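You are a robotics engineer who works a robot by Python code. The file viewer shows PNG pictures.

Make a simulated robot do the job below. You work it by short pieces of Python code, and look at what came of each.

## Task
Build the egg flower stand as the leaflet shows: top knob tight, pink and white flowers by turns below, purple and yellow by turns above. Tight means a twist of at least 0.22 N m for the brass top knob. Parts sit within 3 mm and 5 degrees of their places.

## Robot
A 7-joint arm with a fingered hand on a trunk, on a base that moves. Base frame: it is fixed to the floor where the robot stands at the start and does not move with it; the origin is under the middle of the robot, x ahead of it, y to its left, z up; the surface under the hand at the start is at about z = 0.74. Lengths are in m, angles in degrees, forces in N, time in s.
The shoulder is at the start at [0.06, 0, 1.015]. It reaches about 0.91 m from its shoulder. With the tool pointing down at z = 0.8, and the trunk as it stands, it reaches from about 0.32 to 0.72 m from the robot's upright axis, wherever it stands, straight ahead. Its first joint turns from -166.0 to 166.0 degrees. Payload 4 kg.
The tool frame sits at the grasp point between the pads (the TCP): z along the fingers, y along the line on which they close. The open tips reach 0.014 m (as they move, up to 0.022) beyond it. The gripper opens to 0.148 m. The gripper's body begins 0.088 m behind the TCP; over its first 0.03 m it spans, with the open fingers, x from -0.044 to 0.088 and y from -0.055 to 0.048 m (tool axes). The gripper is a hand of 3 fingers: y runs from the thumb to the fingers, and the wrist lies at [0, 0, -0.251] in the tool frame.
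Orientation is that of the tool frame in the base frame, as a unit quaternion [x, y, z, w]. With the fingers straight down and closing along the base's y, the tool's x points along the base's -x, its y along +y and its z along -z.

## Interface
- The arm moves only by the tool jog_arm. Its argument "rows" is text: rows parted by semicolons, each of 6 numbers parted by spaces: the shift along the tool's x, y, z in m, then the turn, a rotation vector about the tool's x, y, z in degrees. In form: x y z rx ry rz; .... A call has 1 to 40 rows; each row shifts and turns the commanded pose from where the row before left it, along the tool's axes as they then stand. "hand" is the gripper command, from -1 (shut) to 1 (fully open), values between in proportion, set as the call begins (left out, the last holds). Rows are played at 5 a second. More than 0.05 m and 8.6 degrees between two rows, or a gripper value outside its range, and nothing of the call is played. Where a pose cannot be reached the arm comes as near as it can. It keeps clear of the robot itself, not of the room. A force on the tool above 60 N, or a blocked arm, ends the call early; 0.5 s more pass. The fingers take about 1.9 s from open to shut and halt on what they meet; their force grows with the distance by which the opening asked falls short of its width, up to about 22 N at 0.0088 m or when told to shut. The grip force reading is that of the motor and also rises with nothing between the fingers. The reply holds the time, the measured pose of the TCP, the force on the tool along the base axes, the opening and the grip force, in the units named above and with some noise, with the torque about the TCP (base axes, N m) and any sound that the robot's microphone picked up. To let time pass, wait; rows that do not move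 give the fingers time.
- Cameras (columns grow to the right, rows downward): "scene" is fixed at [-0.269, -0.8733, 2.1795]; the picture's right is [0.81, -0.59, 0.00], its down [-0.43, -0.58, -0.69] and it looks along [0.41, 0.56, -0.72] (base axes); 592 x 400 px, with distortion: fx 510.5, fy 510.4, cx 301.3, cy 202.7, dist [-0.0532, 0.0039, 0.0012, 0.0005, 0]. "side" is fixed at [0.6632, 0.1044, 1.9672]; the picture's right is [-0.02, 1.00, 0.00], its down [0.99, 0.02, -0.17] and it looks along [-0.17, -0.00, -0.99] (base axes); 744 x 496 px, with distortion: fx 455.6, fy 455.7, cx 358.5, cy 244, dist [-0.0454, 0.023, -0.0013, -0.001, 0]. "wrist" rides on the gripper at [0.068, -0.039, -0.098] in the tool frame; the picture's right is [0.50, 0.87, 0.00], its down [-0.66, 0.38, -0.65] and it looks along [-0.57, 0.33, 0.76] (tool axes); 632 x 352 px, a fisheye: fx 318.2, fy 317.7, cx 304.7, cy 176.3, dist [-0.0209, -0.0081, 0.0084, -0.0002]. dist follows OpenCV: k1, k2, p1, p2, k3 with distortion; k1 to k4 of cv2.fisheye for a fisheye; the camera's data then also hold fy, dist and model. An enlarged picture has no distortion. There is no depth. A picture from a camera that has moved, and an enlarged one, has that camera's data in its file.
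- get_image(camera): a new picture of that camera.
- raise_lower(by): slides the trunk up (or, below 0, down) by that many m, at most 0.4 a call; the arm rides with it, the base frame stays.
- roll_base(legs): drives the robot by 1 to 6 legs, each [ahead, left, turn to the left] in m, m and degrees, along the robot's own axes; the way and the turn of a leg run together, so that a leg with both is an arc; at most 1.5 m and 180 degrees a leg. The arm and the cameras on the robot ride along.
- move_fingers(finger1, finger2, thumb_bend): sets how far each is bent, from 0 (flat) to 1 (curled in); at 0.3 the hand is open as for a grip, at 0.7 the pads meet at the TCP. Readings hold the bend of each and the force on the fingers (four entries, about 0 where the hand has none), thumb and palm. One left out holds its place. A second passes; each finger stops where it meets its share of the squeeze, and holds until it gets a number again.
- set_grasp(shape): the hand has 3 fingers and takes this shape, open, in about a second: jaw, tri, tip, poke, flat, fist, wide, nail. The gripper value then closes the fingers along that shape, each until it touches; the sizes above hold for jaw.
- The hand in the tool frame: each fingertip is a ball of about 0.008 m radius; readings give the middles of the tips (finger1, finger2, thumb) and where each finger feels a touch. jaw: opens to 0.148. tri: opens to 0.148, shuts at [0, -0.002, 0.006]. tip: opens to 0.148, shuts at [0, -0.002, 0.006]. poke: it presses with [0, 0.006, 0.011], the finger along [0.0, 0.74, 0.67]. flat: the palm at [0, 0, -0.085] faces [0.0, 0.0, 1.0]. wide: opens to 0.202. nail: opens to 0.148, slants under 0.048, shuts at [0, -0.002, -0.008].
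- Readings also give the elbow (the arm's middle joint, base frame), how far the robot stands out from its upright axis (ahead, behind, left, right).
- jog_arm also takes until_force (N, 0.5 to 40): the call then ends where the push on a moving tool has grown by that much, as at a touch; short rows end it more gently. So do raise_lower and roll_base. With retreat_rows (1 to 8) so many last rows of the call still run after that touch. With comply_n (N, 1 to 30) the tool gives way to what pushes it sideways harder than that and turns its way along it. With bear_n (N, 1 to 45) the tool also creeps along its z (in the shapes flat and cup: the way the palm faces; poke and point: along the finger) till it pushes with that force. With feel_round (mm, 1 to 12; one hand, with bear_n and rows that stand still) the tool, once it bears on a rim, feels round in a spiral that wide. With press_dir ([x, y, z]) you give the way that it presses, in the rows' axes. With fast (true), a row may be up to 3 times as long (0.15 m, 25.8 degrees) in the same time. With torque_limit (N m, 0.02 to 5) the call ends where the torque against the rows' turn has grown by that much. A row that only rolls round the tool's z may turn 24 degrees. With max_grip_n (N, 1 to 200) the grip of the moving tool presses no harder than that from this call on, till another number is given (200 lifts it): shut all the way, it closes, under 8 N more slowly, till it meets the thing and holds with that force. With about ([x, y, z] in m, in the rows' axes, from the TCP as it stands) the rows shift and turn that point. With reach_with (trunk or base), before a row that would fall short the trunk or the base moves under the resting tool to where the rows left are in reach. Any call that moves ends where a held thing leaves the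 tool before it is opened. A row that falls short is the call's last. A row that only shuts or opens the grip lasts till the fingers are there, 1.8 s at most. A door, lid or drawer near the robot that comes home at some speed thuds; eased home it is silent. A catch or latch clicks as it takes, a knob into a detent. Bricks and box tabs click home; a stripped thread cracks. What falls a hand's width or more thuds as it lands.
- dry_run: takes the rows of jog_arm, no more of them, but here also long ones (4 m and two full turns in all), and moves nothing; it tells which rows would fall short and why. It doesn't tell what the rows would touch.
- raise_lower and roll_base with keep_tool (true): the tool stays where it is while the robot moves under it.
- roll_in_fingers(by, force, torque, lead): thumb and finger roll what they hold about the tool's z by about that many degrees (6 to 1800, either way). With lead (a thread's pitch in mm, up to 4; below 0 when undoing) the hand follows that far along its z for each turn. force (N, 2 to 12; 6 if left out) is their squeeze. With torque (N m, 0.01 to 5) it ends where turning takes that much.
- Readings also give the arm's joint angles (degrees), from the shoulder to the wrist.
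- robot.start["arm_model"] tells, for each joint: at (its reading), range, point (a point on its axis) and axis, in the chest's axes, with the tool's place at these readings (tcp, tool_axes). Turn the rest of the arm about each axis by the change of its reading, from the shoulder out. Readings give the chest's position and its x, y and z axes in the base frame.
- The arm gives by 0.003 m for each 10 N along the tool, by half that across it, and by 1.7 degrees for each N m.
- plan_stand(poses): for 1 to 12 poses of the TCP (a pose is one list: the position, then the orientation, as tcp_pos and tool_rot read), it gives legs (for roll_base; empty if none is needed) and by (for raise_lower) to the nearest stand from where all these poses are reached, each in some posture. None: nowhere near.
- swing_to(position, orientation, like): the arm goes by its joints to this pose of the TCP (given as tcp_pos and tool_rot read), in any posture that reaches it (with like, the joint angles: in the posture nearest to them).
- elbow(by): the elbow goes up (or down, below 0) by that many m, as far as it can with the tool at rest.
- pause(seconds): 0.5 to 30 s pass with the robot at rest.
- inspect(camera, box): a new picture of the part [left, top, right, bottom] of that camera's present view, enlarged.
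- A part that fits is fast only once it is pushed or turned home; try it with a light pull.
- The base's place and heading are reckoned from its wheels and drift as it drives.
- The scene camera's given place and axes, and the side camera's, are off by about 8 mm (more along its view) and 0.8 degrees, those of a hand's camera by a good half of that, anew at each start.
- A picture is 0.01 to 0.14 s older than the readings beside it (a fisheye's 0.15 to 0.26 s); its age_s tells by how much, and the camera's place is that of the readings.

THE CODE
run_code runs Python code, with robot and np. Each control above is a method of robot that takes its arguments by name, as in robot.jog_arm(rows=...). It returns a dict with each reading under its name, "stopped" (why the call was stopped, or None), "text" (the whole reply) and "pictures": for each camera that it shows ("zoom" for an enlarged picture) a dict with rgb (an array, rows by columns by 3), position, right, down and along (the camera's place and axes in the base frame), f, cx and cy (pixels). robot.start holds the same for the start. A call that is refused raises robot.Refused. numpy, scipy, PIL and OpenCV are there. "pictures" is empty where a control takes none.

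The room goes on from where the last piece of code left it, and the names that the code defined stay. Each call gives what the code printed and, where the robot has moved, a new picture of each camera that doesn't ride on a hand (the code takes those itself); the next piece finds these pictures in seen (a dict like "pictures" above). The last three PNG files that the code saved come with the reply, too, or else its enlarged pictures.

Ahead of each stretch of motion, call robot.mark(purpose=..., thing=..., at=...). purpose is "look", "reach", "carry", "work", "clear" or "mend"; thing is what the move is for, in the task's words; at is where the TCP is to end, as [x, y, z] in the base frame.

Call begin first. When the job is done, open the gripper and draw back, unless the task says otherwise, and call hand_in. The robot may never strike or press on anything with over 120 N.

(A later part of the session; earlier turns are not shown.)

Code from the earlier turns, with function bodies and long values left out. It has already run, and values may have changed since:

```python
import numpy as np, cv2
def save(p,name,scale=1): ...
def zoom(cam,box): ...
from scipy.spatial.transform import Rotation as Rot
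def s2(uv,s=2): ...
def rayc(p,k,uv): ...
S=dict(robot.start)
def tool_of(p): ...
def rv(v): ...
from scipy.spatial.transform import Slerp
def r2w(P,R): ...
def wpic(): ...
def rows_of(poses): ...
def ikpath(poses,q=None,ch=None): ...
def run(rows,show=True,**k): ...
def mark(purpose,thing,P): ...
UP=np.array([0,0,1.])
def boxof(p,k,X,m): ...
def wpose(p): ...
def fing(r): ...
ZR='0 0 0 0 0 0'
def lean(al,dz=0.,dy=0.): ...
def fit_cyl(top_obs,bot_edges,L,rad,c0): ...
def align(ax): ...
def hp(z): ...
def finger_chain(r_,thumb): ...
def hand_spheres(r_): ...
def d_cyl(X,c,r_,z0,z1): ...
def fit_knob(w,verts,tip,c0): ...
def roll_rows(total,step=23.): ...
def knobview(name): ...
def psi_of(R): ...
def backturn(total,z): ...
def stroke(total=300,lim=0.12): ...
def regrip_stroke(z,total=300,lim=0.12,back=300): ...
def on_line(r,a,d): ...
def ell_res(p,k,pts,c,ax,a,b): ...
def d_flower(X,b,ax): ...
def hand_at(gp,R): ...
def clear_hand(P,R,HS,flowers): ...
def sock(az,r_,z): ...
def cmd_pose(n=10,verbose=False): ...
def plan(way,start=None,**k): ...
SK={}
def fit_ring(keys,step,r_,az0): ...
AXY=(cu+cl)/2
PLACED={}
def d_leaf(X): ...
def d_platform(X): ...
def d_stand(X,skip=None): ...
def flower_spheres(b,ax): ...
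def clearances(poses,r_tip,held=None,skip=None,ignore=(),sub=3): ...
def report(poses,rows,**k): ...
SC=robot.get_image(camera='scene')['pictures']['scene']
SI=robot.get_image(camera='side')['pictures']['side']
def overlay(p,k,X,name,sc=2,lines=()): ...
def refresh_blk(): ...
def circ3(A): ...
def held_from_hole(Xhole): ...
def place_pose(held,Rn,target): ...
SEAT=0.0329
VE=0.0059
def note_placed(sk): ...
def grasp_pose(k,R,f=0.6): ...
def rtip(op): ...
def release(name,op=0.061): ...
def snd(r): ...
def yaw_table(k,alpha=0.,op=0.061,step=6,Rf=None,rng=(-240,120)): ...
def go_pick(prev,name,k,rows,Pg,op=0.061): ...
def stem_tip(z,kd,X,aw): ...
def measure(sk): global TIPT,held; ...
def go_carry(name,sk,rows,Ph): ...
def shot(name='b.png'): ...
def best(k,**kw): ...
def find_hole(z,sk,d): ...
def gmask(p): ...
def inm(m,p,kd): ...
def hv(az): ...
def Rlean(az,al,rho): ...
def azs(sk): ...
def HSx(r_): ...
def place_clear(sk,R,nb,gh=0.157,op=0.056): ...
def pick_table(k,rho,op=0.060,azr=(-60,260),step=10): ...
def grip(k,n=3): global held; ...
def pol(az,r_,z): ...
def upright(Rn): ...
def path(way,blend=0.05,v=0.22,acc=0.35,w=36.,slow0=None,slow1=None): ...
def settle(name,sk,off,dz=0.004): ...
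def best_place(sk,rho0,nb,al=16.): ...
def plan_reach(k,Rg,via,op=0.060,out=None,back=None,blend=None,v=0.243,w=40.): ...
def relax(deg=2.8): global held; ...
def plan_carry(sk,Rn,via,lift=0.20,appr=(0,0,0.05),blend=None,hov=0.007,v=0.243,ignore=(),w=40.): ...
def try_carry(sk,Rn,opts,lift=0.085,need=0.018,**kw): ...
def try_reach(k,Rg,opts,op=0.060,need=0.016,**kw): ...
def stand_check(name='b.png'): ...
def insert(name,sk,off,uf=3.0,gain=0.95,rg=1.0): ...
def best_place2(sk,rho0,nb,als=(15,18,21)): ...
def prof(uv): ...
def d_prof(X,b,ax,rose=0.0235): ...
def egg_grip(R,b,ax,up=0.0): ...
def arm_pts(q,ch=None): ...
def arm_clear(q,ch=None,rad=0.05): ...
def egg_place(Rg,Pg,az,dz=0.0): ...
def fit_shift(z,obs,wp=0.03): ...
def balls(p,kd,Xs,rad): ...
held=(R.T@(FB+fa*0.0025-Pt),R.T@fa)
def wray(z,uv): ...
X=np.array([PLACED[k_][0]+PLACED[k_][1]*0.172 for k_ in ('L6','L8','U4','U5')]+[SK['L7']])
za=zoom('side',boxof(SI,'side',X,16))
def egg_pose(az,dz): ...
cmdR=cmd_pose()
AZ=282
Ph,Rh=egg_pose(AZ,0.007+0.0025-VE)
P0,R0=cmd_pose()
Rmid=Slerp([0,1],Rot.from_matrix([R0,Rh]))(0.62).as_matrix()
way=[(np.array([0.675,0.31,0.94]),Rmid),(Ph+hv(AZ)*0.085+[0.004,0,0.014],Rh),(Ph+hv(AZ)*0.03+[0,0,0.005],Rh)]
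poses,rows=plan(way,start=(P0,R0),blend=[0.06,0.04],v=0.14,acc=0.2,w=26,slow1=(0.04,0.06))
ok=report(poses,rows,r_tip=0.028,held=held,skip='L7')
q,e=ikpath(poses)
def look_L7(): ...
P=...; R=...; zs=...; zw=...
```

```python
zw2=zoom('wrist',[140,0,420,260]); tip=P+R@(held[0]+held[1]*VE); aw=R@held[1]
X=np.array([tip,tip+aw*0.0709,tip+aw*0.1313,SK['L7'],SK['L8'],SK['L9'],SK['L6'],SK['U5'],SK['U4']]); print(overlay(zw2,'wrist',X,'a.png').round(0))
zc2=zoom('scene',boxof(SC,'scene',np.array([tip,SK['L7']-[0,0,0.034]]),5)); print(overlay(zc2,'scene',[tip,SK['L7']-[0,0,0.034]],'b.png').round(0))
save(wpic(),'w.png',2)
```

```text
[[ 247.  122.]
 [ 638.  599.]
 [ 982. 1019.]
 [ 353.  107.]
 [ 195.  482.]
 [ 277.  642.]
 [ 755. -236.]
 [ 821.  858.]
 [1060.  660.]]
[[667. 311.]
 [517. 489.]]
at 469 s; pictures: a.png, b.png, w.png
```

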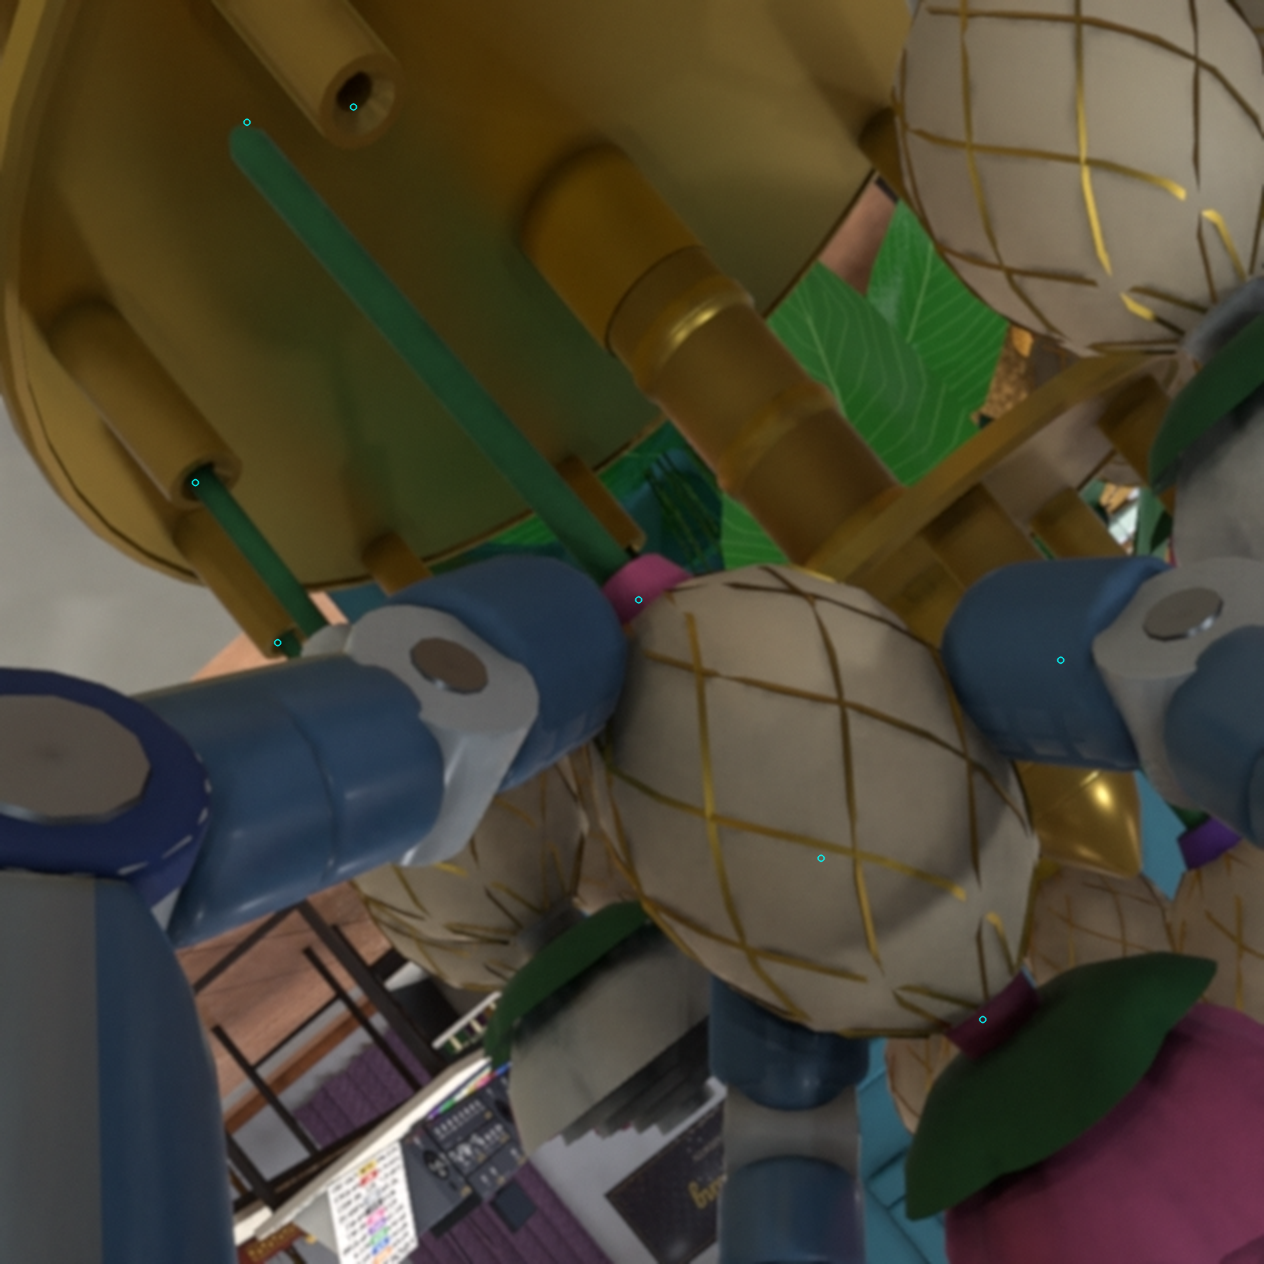

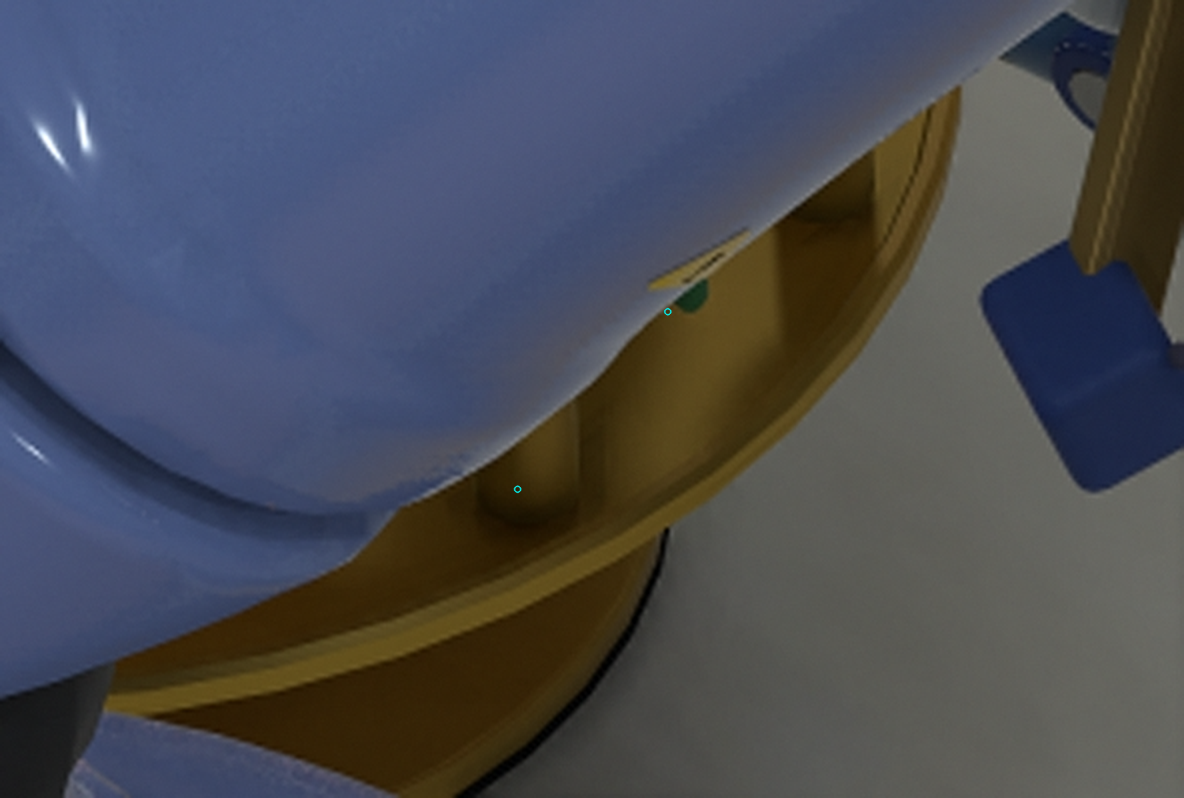

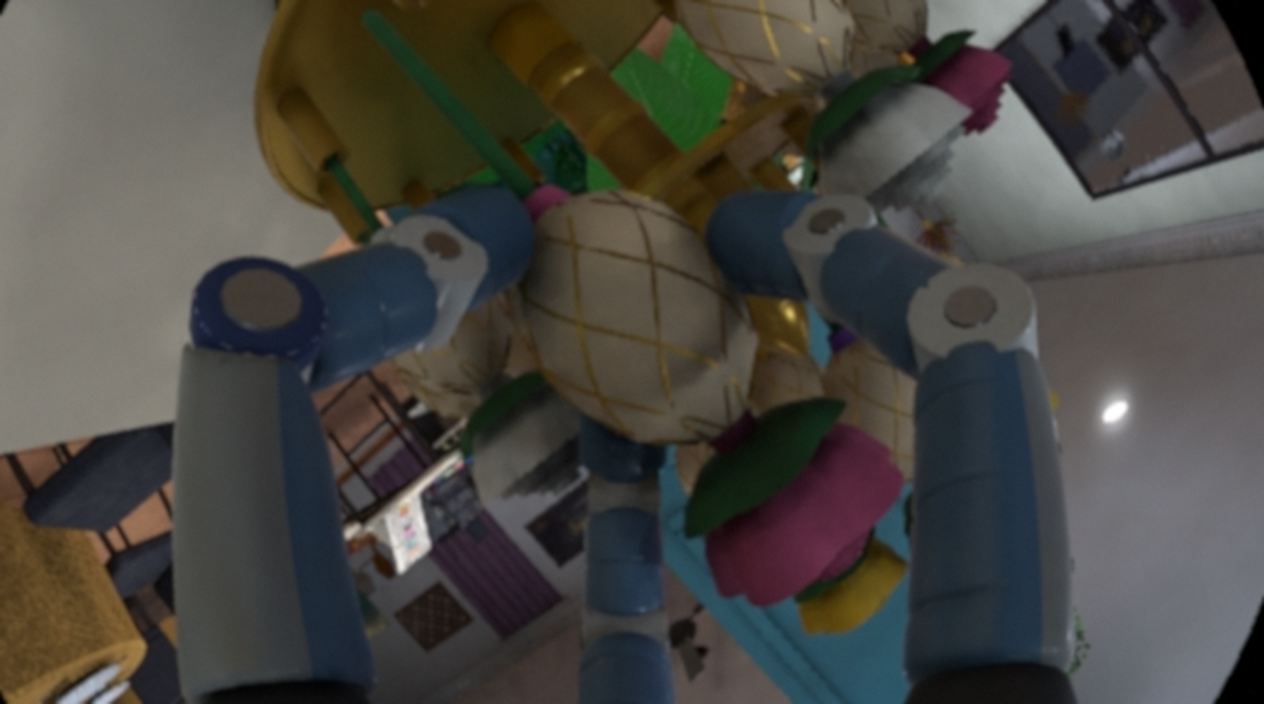

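```python
from scipy.optimize import least_squares
S7=SK['L7']+[0.0007,0.0002,0]
def fit_flower(wobs,wsock,sobs,tip0,aw0,bud=None):
    e1=np.cross(aw0,[1,0,0]);e1/=np.linalg.norm(e1);e2=np.cross(aw0,e1)
    def un(x): a=aw0+x[3]*e1+x[4]*e2; return tip0+x[:3],a/np.linalg.norm(a),x[5:8]
    def rr(ray,X,s): o,d=ray; v=X-o; return (v-d*(v@d))/s
    def f(x):
        t,a,c=un(x); r=[]
        for ray,s_,sd in wobs: r.append(rr((ray[0]+c,ray[1]),t+a*s_,sd))
        for ray,X,sd in wsock: r.append(rr((ray[0]+c,ray[1]),X,sd))
        for ray,s_,sd in sobs: r.append(rr(ray,t+a*s_,sd))
        egg=t+a*0.0996-c; r.append((egg-(tip0+aw0*0.0996))/0.0012); r.append(c/0.003); r.append(x[3:5]/0.03)
        return np.concatenate(r)
    o=least_squares(f,np.zeros(8),x_scale=1e-3); t,a,c=un(o.x); sd=np.sqrt(np.diag(np.linalg.inv(o.jac.T@o.jac)))
    print('chi2',round(2*o.cost,1),'hand err',(c*1000).round(1),'tip-socket',((t-S7)*1000).round(1),'sd',(sd[:3]*1000).round(1),'lean',np.degrees(a[:2]).round(1),'sd',np.degrees(sd[3:5]).round(1))
    return t,a,c
wr=lambda z,uv: rayc(z,'wrist',s2(uv))
t,a,c=fit_flower([(wr(zw,(369,258)),0,0.0003),(wr(zw2,(640,597)),0.0709,0.0007),(wr(zw2,(994,1014)),0.1313,0.0005)],
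  [(wr(zw,(780,118)),S7,0.0003),(wr(zw2,(206,478)),SK['L8']+[0.0007,0.0002,0],0.0008),(wr(zw2,(283,640)),SK['L9']+[0.0007,0.0002,0],0.0012)],
  [(rayc(zc2,'scene',s2((690-8,293-2))),0,0.0006),(rayc(zs,'side',s2((1053,411))),0.1665,0.0008)],tip,aw)
Pc,Rc=cmd_pose(); print('true-cmd',((P+c-Pc)*1000).round(1),'rot cam-cmd',np.degrees(Rot.from_matrix(R@Rc.T).as_rotvec()).round(2))
```

```text
chi2 4.5 hand err [ 2.2  0.7 -0.9] tip-socket [  9.9 -26.3  12.6] sd [0.5 1.1 0.9] lean [-1.2 -0.5] sd [0.4 0.2]
true-cmd [ 2.3  2.2 -1.6] rot cam-cmd [0.06 0.2  0.17]
at 469 s; pictures: scene, side
```

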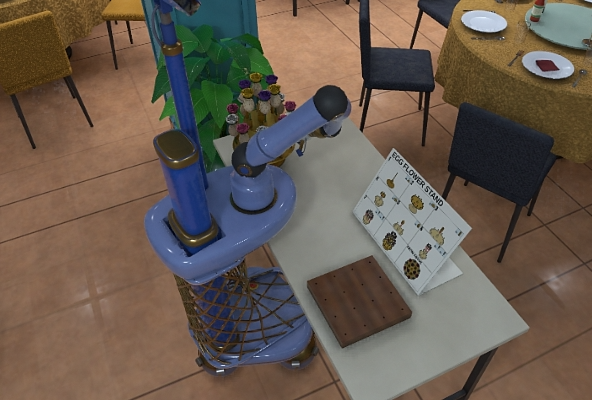

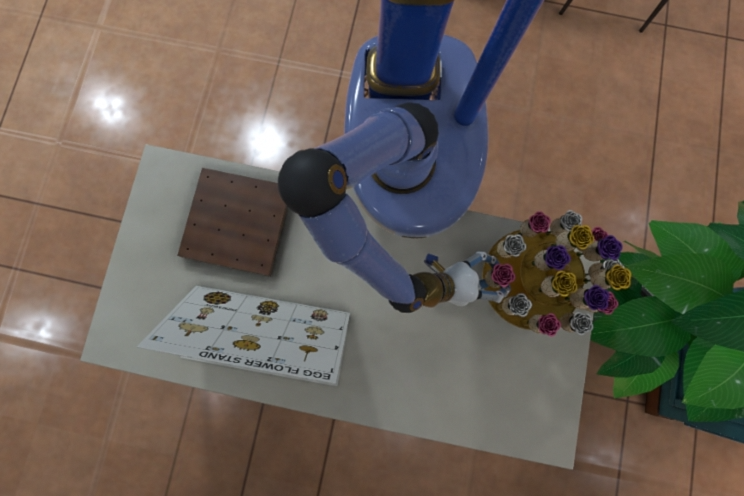

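```python
import inspect as _i
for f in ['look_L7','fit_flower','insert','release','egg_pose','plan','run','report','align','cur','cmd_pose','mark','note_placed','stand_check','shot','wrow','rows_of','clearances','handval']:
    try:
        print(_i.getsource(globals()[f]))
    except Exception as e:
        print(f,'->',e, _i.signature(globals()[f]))
print(t,a,c,S7,SK['L7'] if 'L7' in SK else None)
print(P,Pc)
print(held)
```

```text
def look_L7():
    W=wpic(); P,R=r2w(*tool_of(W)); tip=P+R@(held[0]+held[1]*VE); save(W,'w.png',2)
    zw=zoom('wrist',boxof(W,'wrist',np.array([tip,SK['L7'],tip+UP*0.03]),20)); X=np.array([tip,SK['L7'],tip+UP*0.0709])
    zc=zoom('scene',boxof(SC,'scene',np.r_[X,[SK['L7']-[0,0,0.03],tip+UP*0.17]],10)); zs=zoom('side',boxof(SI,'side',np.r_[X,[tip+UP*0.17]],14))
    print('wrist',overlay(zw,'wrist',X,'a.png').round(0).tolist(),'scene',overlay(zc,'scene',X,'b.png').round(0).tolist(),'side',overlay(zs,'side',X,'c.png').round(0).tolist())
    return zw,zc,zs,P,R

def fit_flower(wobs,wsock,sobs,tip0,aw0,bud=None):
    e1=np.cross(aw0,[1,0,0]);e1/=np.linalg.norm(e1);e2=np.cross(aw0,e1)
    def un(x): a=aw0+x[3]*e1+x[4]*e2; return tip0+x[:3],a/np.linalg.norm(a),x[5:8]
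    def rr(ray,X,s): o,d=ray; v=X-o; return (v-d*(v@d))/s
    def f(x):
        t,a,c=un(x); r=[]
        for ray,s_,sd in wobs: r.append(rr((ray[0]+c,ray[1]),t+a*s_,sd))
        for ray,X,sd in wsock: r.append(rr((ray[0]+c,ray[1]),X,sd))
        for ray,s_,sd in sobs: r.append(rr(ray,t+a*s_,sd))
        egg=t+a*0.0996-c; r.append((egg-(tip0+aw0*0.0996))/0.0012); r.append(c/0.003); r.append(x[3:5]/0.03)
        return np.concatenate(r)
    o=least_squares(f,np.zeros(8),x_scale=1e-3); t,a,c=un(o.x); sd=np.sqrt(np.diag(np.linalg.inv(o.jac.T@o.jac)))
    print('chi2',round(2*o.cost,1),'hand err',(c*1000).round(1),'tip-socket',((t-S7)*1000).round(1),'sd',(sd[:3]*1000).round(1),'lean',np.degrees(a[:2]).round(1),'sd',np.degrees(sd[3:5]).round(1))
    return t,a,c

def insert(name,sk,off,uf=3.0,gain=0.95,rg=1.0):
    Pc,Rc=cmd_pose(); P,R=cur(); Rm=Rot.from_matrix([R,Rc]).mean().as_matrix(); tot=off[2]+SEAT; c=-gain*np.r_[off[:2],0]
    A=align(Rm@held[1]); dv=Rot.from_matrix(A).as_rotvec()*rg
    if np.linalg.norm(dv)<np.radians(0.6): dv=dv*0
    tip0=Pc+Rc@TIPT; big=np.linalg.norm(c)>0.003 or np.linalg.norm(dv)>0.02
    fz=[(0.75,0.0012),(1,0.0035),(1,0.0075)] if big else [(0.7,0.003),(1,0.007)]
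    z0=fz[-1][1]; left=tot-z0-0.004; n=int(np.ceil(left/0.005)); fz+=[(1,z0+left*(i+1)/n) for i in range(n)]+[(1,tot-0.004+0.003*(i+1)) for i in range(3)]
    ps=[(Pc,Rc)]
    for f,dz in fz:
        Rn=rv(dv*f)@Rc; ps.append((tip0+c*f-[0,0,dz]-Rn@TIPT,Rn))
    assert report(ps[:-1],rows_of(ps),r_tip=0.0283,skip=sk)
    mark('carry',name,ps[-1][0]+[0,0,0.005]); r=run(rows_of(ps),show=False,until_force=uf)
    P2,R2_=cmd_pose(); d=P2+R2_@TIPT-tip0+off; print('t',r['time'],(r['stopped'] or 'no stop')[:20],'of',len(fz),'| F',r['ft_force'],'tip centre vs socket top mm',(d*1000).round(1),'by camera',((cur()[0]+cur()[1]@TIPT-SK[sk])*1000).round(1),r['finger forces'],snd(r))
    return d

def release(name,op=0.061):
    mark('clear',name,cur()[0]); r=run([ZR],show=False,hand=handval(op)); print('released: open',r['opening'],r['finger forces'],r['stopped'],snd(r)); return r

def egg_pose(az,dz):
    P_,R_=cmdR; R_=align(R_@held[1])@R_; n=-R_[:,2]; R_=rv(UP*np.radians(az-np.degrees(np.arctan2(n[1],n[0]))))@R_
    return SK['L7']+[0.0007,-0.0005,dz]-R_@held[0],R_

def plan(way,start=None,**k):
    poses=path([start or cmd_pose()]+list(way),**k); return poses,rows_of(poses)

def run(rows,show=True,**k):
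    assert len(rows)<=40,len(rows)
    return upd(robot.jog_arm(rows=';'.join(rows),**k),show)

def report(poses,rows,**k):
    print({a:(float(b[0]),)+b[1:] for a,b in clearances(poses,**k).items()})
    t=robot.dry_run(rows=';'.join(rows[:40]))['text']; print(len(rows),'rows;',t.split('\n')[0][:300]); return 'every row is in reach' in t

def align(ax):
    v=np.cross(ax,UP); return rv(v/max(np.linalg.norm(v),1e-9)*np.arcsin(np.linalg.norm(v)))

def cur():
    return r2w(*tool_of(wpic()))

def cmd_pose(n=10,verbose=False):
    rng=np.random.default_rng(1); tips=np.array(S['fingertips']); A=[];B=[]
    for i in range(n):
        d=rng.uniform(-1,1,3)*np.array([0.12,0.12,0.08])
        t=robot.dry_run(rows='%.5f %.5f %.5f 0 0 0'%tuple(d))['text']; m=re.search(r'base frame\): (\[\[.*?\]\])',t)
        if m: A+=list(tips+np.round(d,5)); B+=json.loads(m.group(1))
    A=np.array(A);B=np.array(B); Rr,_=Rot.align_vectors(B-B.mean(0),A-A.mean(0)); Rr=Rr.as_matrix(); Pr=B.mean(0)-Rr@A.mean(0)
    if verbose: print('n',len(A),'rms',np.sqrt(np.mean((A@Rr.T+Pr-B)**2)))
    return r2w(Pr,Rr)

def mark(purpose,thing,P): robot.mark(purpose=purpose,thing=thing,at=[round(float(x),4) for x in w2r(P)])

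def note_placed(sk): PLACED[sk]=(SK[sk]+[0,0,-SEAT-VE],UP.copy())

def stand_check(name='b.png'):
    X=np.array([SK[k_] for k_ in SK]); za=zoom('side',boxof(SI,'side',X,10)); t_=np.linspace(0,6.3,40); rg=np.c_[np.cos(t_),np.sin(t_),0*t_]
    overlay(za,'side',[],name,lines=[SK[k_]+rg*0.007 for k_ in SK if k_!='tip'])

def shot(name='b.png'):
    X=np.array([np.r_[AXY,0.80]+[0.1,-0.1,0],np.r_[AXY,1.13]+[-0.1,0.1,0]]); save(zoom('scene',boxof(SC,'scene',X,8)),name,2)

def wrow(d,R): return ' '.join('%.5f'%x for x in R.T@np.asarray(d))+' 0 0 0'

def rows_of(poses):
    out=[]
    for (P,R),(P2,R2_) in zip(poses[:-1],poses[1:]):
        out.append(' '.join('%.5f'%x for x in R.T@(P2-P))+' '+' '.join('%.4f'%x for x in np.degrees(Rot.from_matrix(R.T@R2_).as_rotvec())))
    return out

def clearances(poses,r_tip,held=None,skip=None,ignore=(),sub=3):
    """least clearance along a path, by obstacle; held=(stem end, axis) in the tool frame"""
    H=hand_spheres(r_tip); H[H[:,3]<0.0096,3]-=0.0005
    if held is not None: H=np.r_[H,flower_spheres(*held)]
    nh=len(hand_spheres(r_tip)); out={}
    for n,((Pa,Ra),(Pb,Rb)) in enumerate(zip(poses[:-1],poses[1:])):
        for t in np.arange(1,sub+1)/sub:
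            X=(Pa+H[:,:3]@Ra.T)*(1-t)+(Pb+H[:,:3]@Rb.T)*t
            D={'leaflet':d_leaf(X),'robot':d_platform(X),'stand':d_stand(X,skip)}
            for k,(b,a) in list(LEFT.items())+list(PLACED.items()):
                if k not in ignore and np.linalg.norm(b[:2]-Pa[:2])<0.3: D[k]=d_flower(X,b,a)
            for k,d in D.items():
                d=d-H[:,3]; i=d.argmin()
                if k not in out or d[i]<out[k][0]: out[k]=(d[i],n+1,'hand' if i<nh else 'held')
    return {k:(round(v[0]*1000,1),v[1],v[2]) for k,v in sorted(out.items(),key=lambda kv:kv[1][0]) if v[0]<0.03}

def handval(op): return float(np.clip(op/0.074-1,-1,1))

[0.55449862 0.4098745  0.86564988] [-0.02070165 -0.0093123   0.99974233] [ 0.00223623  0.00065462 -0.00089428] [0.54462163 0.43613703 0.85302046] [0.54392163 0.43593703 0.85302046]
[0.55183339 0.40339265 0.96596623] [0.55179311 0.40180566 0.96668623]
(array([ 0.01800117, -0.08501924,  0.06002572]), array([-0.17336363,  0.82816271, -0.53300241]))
at 469 s; pictures: none, as the robot has not moved
```

```python
TIPT=R.T@(t-(P+c)); held=(TIPT-(R.T@a)*VE,R.T@a); print(TIPT,held)
herr=(P+c)-Pc; print('true-cmd',herr*1000, 'rot diff',np.degrees(Rot.from_matrix(R@Rc.T).as_rotvec()))
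print('az now',np.degrees(np.arctan2(-R[1,2],-R[0,2]))%360,'AXY',AXY,'socket az',np.degrees(np.arctan2(*(S7[:2]-AXY)[::-1]))%360)
zw,zc,zs,_P,_R=look_L7()
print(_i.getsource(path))
print(S['text'])
```

```text
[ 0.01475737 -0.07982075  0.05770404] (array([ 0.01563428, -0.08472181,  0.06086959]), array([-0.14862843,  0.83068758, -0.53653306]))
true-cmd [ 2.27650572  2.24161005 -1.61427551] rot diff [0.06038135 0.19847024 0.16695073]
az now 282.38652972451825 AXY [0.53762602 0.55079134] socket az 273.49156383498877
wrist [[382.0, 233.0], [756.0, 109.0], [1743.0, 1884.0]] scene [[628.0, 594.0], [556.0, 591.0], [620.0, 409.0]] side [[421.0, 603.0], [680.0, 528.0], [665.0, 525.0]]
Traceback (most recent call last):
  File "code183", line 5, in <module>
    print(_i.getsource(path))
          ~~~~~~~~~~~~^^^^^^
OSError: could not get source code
at 469 s; pictures: a.png, b.png, c.png
```

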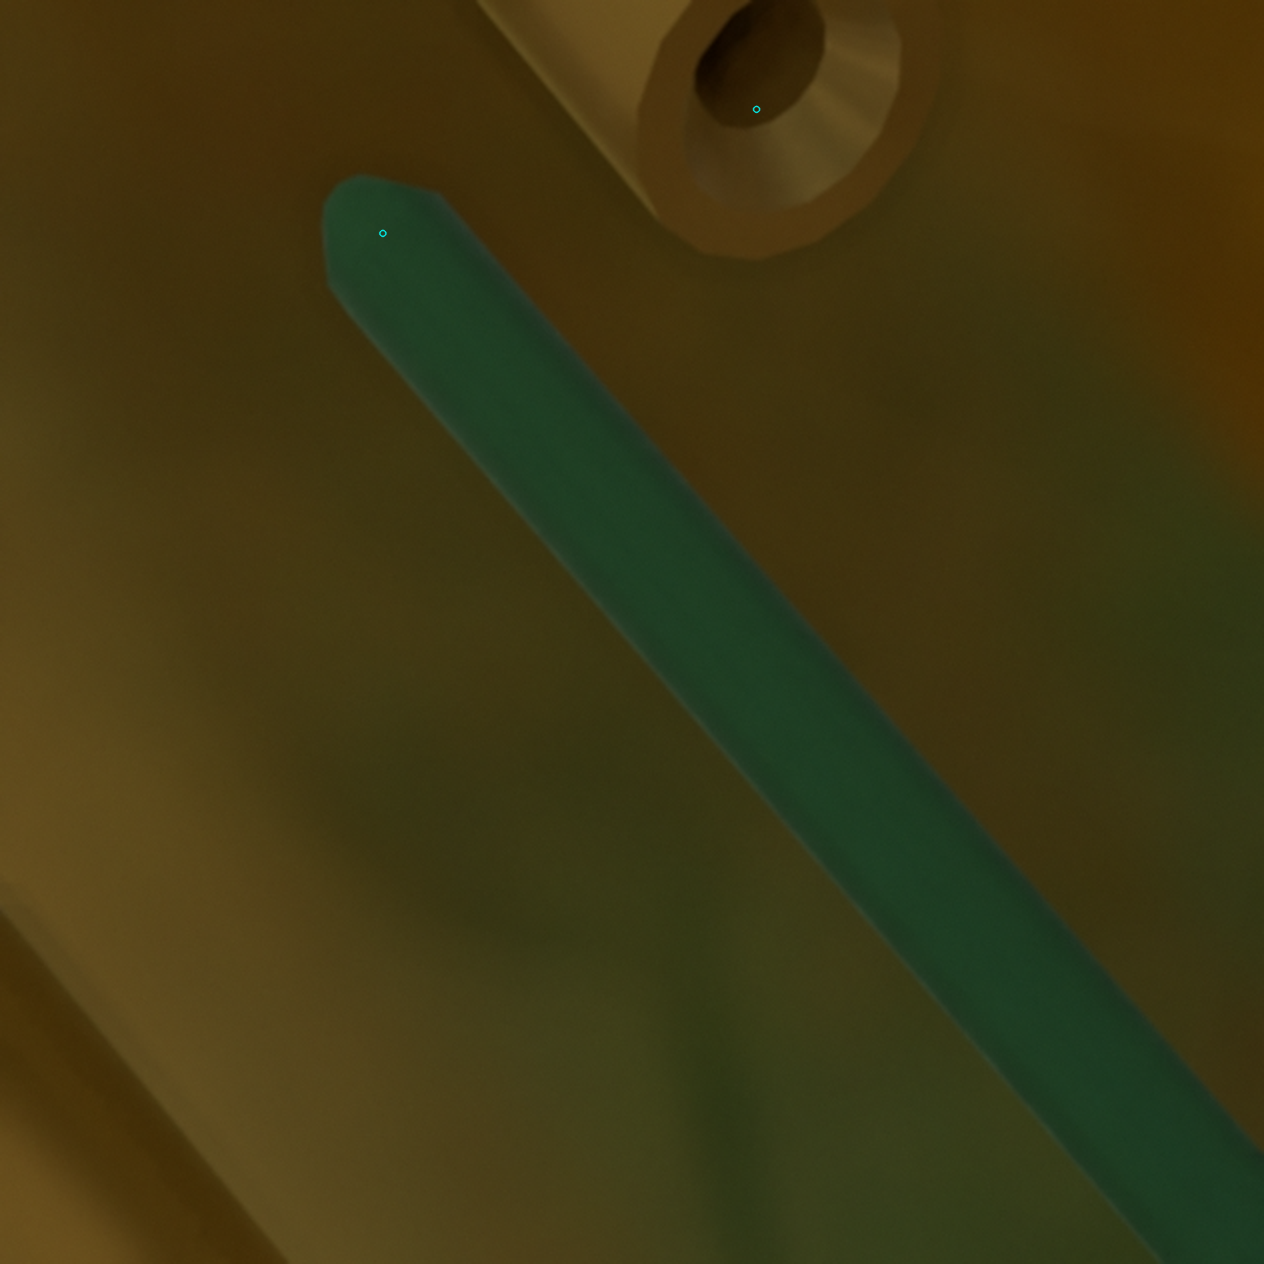

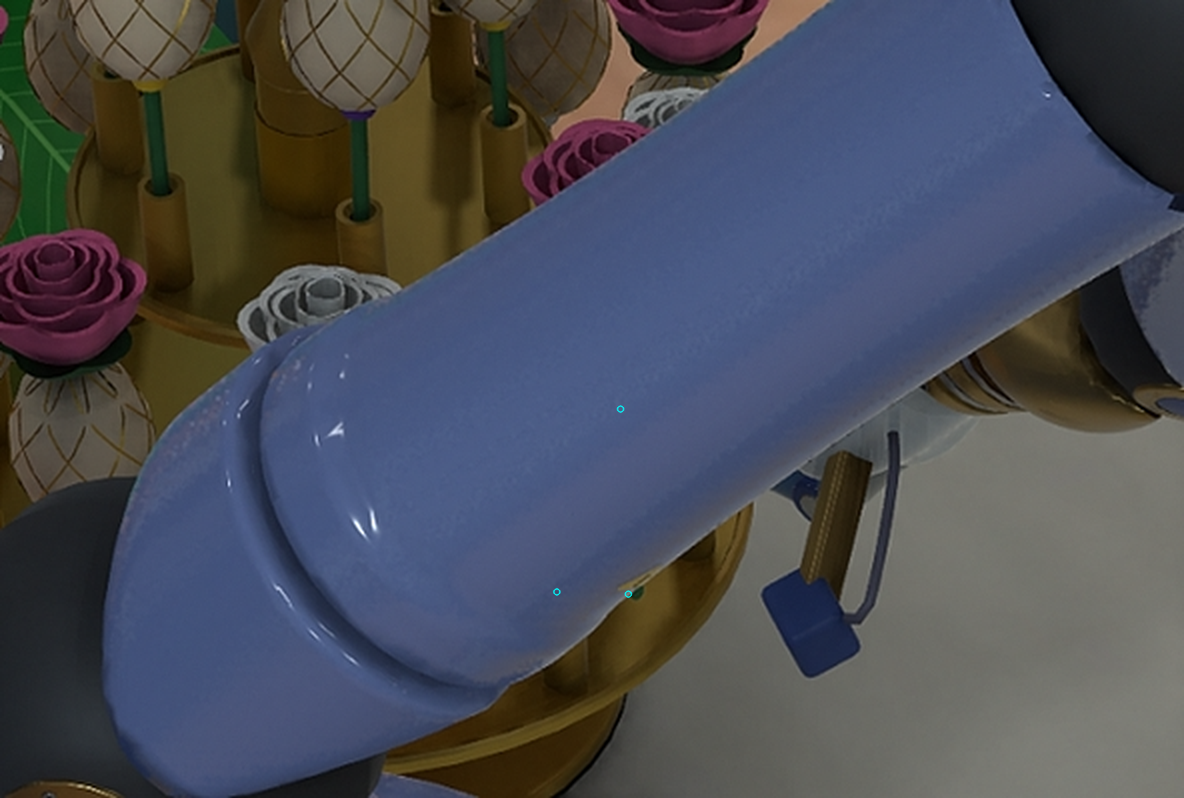

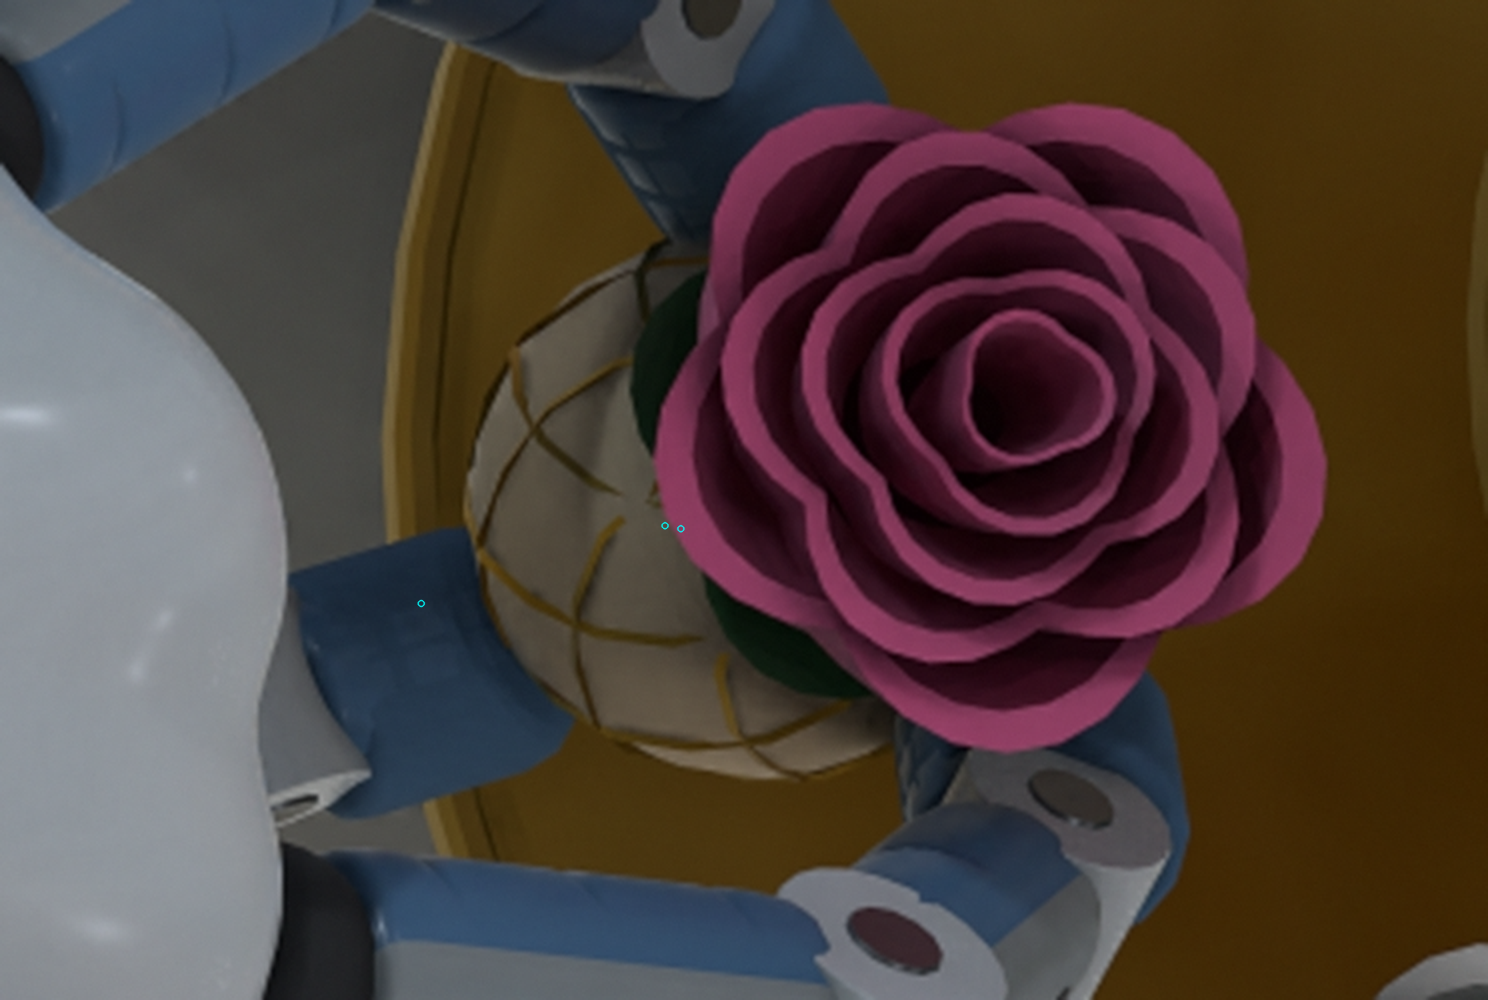

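```python
Pt,Rt=P+c,R.copy()
def cmd_of(Pw,Rw):  # true pose -> commanded pose
    dR=Rw@Rt.T
    return Pw-herr, dR@Rc
def true_pose(az,dz,off=(0,0)):
    R_=align(Rt@held[1])@Rt; n=-R_[:,2]; R_=rv(UP*np.radians(az-np.degrees(np.arctan2(n[1],n[0]))))@R_
    return S7+[off[0],off[1],dz]-R_@TIPT,R_
for az in (274,277,280,283,286):
    print(az,end=' ')
    for dz in (0.009,-0.005,-0.02,-0.033):
        p=true_pose(az,dz); cl=clearances([p,p],r_tip=0.028,held=None,skip='L7')
        print(dz,{k:float(v[0]) for k,v in list(cl.items())[:3]},end=' | ')
    print()
X=np.array([SK[k_]+UP*0.13 for k_ in ('L6','L7','L8')]+[Pt+[0,-0.08,0.05]])
save(zoom('side',boxof(SI,'side',X,22)),'c.png',1)
print(S['text'])
```

```text
274 0.009 {'L6': 0.7, 'L8': 10.5, 'robot': 28.5} | -0.005 {'L6': 2.4, 'L8': 4.6, 'robot': 26.2} | -0.02 {'L8': 5.6, 'L6': 6.9, 'stand': 24.4} | -0.033 {'L6': 8.1, 'L8': 9.2, 'stand': 24.4} | 
277 0.009 {'L6': 2.3, 'L8': 10.5} | -0.005 {'L6': 4.0, 'L8': 4.1, 'stand': 27.7} | -0.02 {'L8': 4.0, 'L6': 8.5, 'stand': 23.2} | -0.033 {'L8': 7.3, 'L6': 9.7, 'stand': 23.2} | 
280 0.009 {'L6': 4.0, 'L8': 10.3} | -0.005 {'L8': 3.8, 'L6': 5.8, 'stand': 26.7} | -0.02 {'L8': 2.6, 'L6': 10.2, 'stand': 22.0} | -0.033 {'L8': 5.2, 'L6': 11.4, 'stand': 22.0} | 
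283 0.009 {'L6': 5.8, 'L8': 10.2} | -0.005 {'L8': 3.6, 'L6': 7.5, 'stand': 25.7} | -0.02 {'L8': 1.2, 'L6': 12.0, 'stand': 20.8} | -0.033 {'L8': 2.8, 'L6': 12.6, 'stand': 20.8} | 
286 0.009 {'L6': 7.3, 'L8': 10.2} | -0.005 {'L8': 3.6, 'L6': 9.3, 'stand': 24.7} | -0.02 {'L8': 0.0, 'L6': 13.9, 'stand': 19.7} | -0.033 {'L8': 0.6, 'L6': 13.9, 'stand': 19.7} | 
time: 468.7
tcp_pos: [0.5519, 0.3974, 0.966]
tool_rot: [-0.181, 0.857, 0.483, -0.002]
ft_force: [0.7, 0.5, -0.5]
mean force: [-0.11, -0.12, -1.1]
wrist_torque: [0.0, -0.01, -0.02]
opening: 0.0432
finger_force: 7.8
shape: jaw
bend: [0.6, 0.59, 0.58]
finger forces: [7.0, 8.1, 0.0, 0.0, 5.6, 0.0]
fingertips: [[0.0226, 0.0136, 0.0054], [-0.0244, 0.0146, 0.0049], [-0.0001, -0.0293, 0.0048]]
touch: [[0.0177, 0.0121, 0.0044], [-0.0187, 0.0135, 0.0053], [-0.0008, -0.0224, 0.0053]]
joint angles: [48.8, 42.9, 54.9, 135.2, 39.2, 37.3, -148.2]
elbow: [0.4603, 0.0313, 1.3501]
joints allow a turn about the tool's z of: [340.0, -120.0]
trunk travel left (down, up): [-0.551, 0.039]
robot x, y, heading: [0.2178, 0.1976, -0.3]
stands out: [0.438, 0.328, 0.329, 0.317]
chest position: [0.2196, 0.1979, 1.1164]
chest axes: [[1.0, -0.0057, 0.0], [0.0057, 1.0, 0.0], [0.0, 0.0, 1.0]]
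at 469 s; pictures: c.png
```

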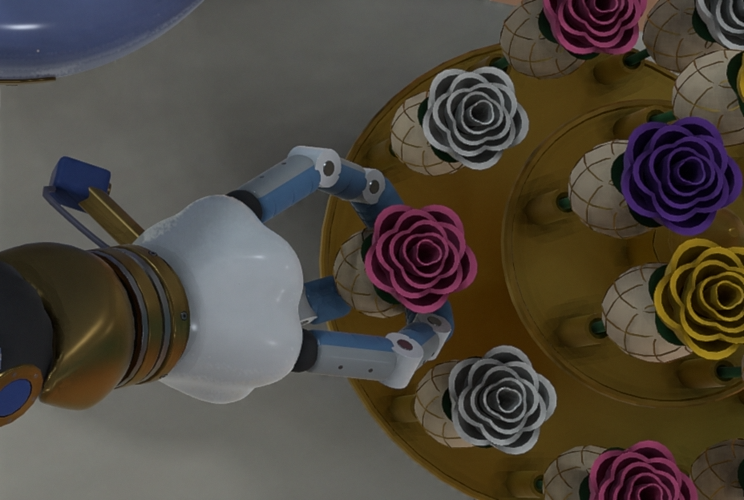

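```python
H1=true_pose(281,0.0095)
posesT,rowsT=plan([H1],start=(Pt,Rt),v=0.035,acc=0.1)
print({k:(float(v[0]),)+v[1:] for k,v in clearances(posesT,r_tip=0.028,held=held,skip='L7').items()},len(rowsT))
print(rowsT)
txt=robot.dry_run(rows=';'.join(rowsT))['text']; print(txt.split('\n')[0])
cl=clearances(posesT,r_tip=0.028,held=held,skip='L7')
assert 'every row is in reach' in txt and min(v[0] for v in cl.values())>1.5
mark('mend','pink flower',cmd_of(*H1)[0])
r=run(rowsT+[ZR,ZR],show=False)
print(r['time'],r['stopped'],r['ft_force'],r.get('mean force'),r['finger forces'],r['opening'],snd(r))
zw,zc,zs,P,R=look_L7()
Pc2,Rc2=cmd_pose(); print('pred tip-socket',((Pc2+herr+Rc2@Rc.T@Rt@TIPT-S7)*1000).round(1))
```

```text
{'L6': (4.8, 6, 'hand'), 'L8': (10.6, 6, 'hand'), 'U4': (19.5, 6, 'held'), 'stand': (21.5, 6, 'held')} 6
['-0.00007 0.00156 0.00317 0.0589 -0.1368 0.2794', '-0.00009 0.00265 0.00536 0.0997 -0.2316 0.4728', '-0.00005 0.00282 0.00569 0.1059 -0.2457 0.5017', '0.00000 0.00275 0.00552 0.1029 -0.2389 0.4877', '0.00003 0.00193 0.00387 0.0721 -0.1675 0.3419', '0.00003 0.00094 0.00188 0.0351 -0.0815 0.1663']
every row is in reach
470.4 None [1.0, 0.6, -1.3] [-0.1, 0.57, -0.57] [6.3, 8.1, 0.0, 0.0, 5.8, 0.0] 0.0426 ['mean force: [-0.1, 0.57, -0.57]']
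wrist [[469.0, 292.0], [327.0, 104.0], [1705.0, 1750.0]] scene [[603.0, 575.0], [601.0, 598.0], [594.0, 396.0]] side [[412.0, 600.0], [398.0, 612.0], [666.0, 519.0]]
pred tip-socket [0.5 0.1 9.7]
at 470 s; pictures: scene, side, a.png, b.png, c.png
```

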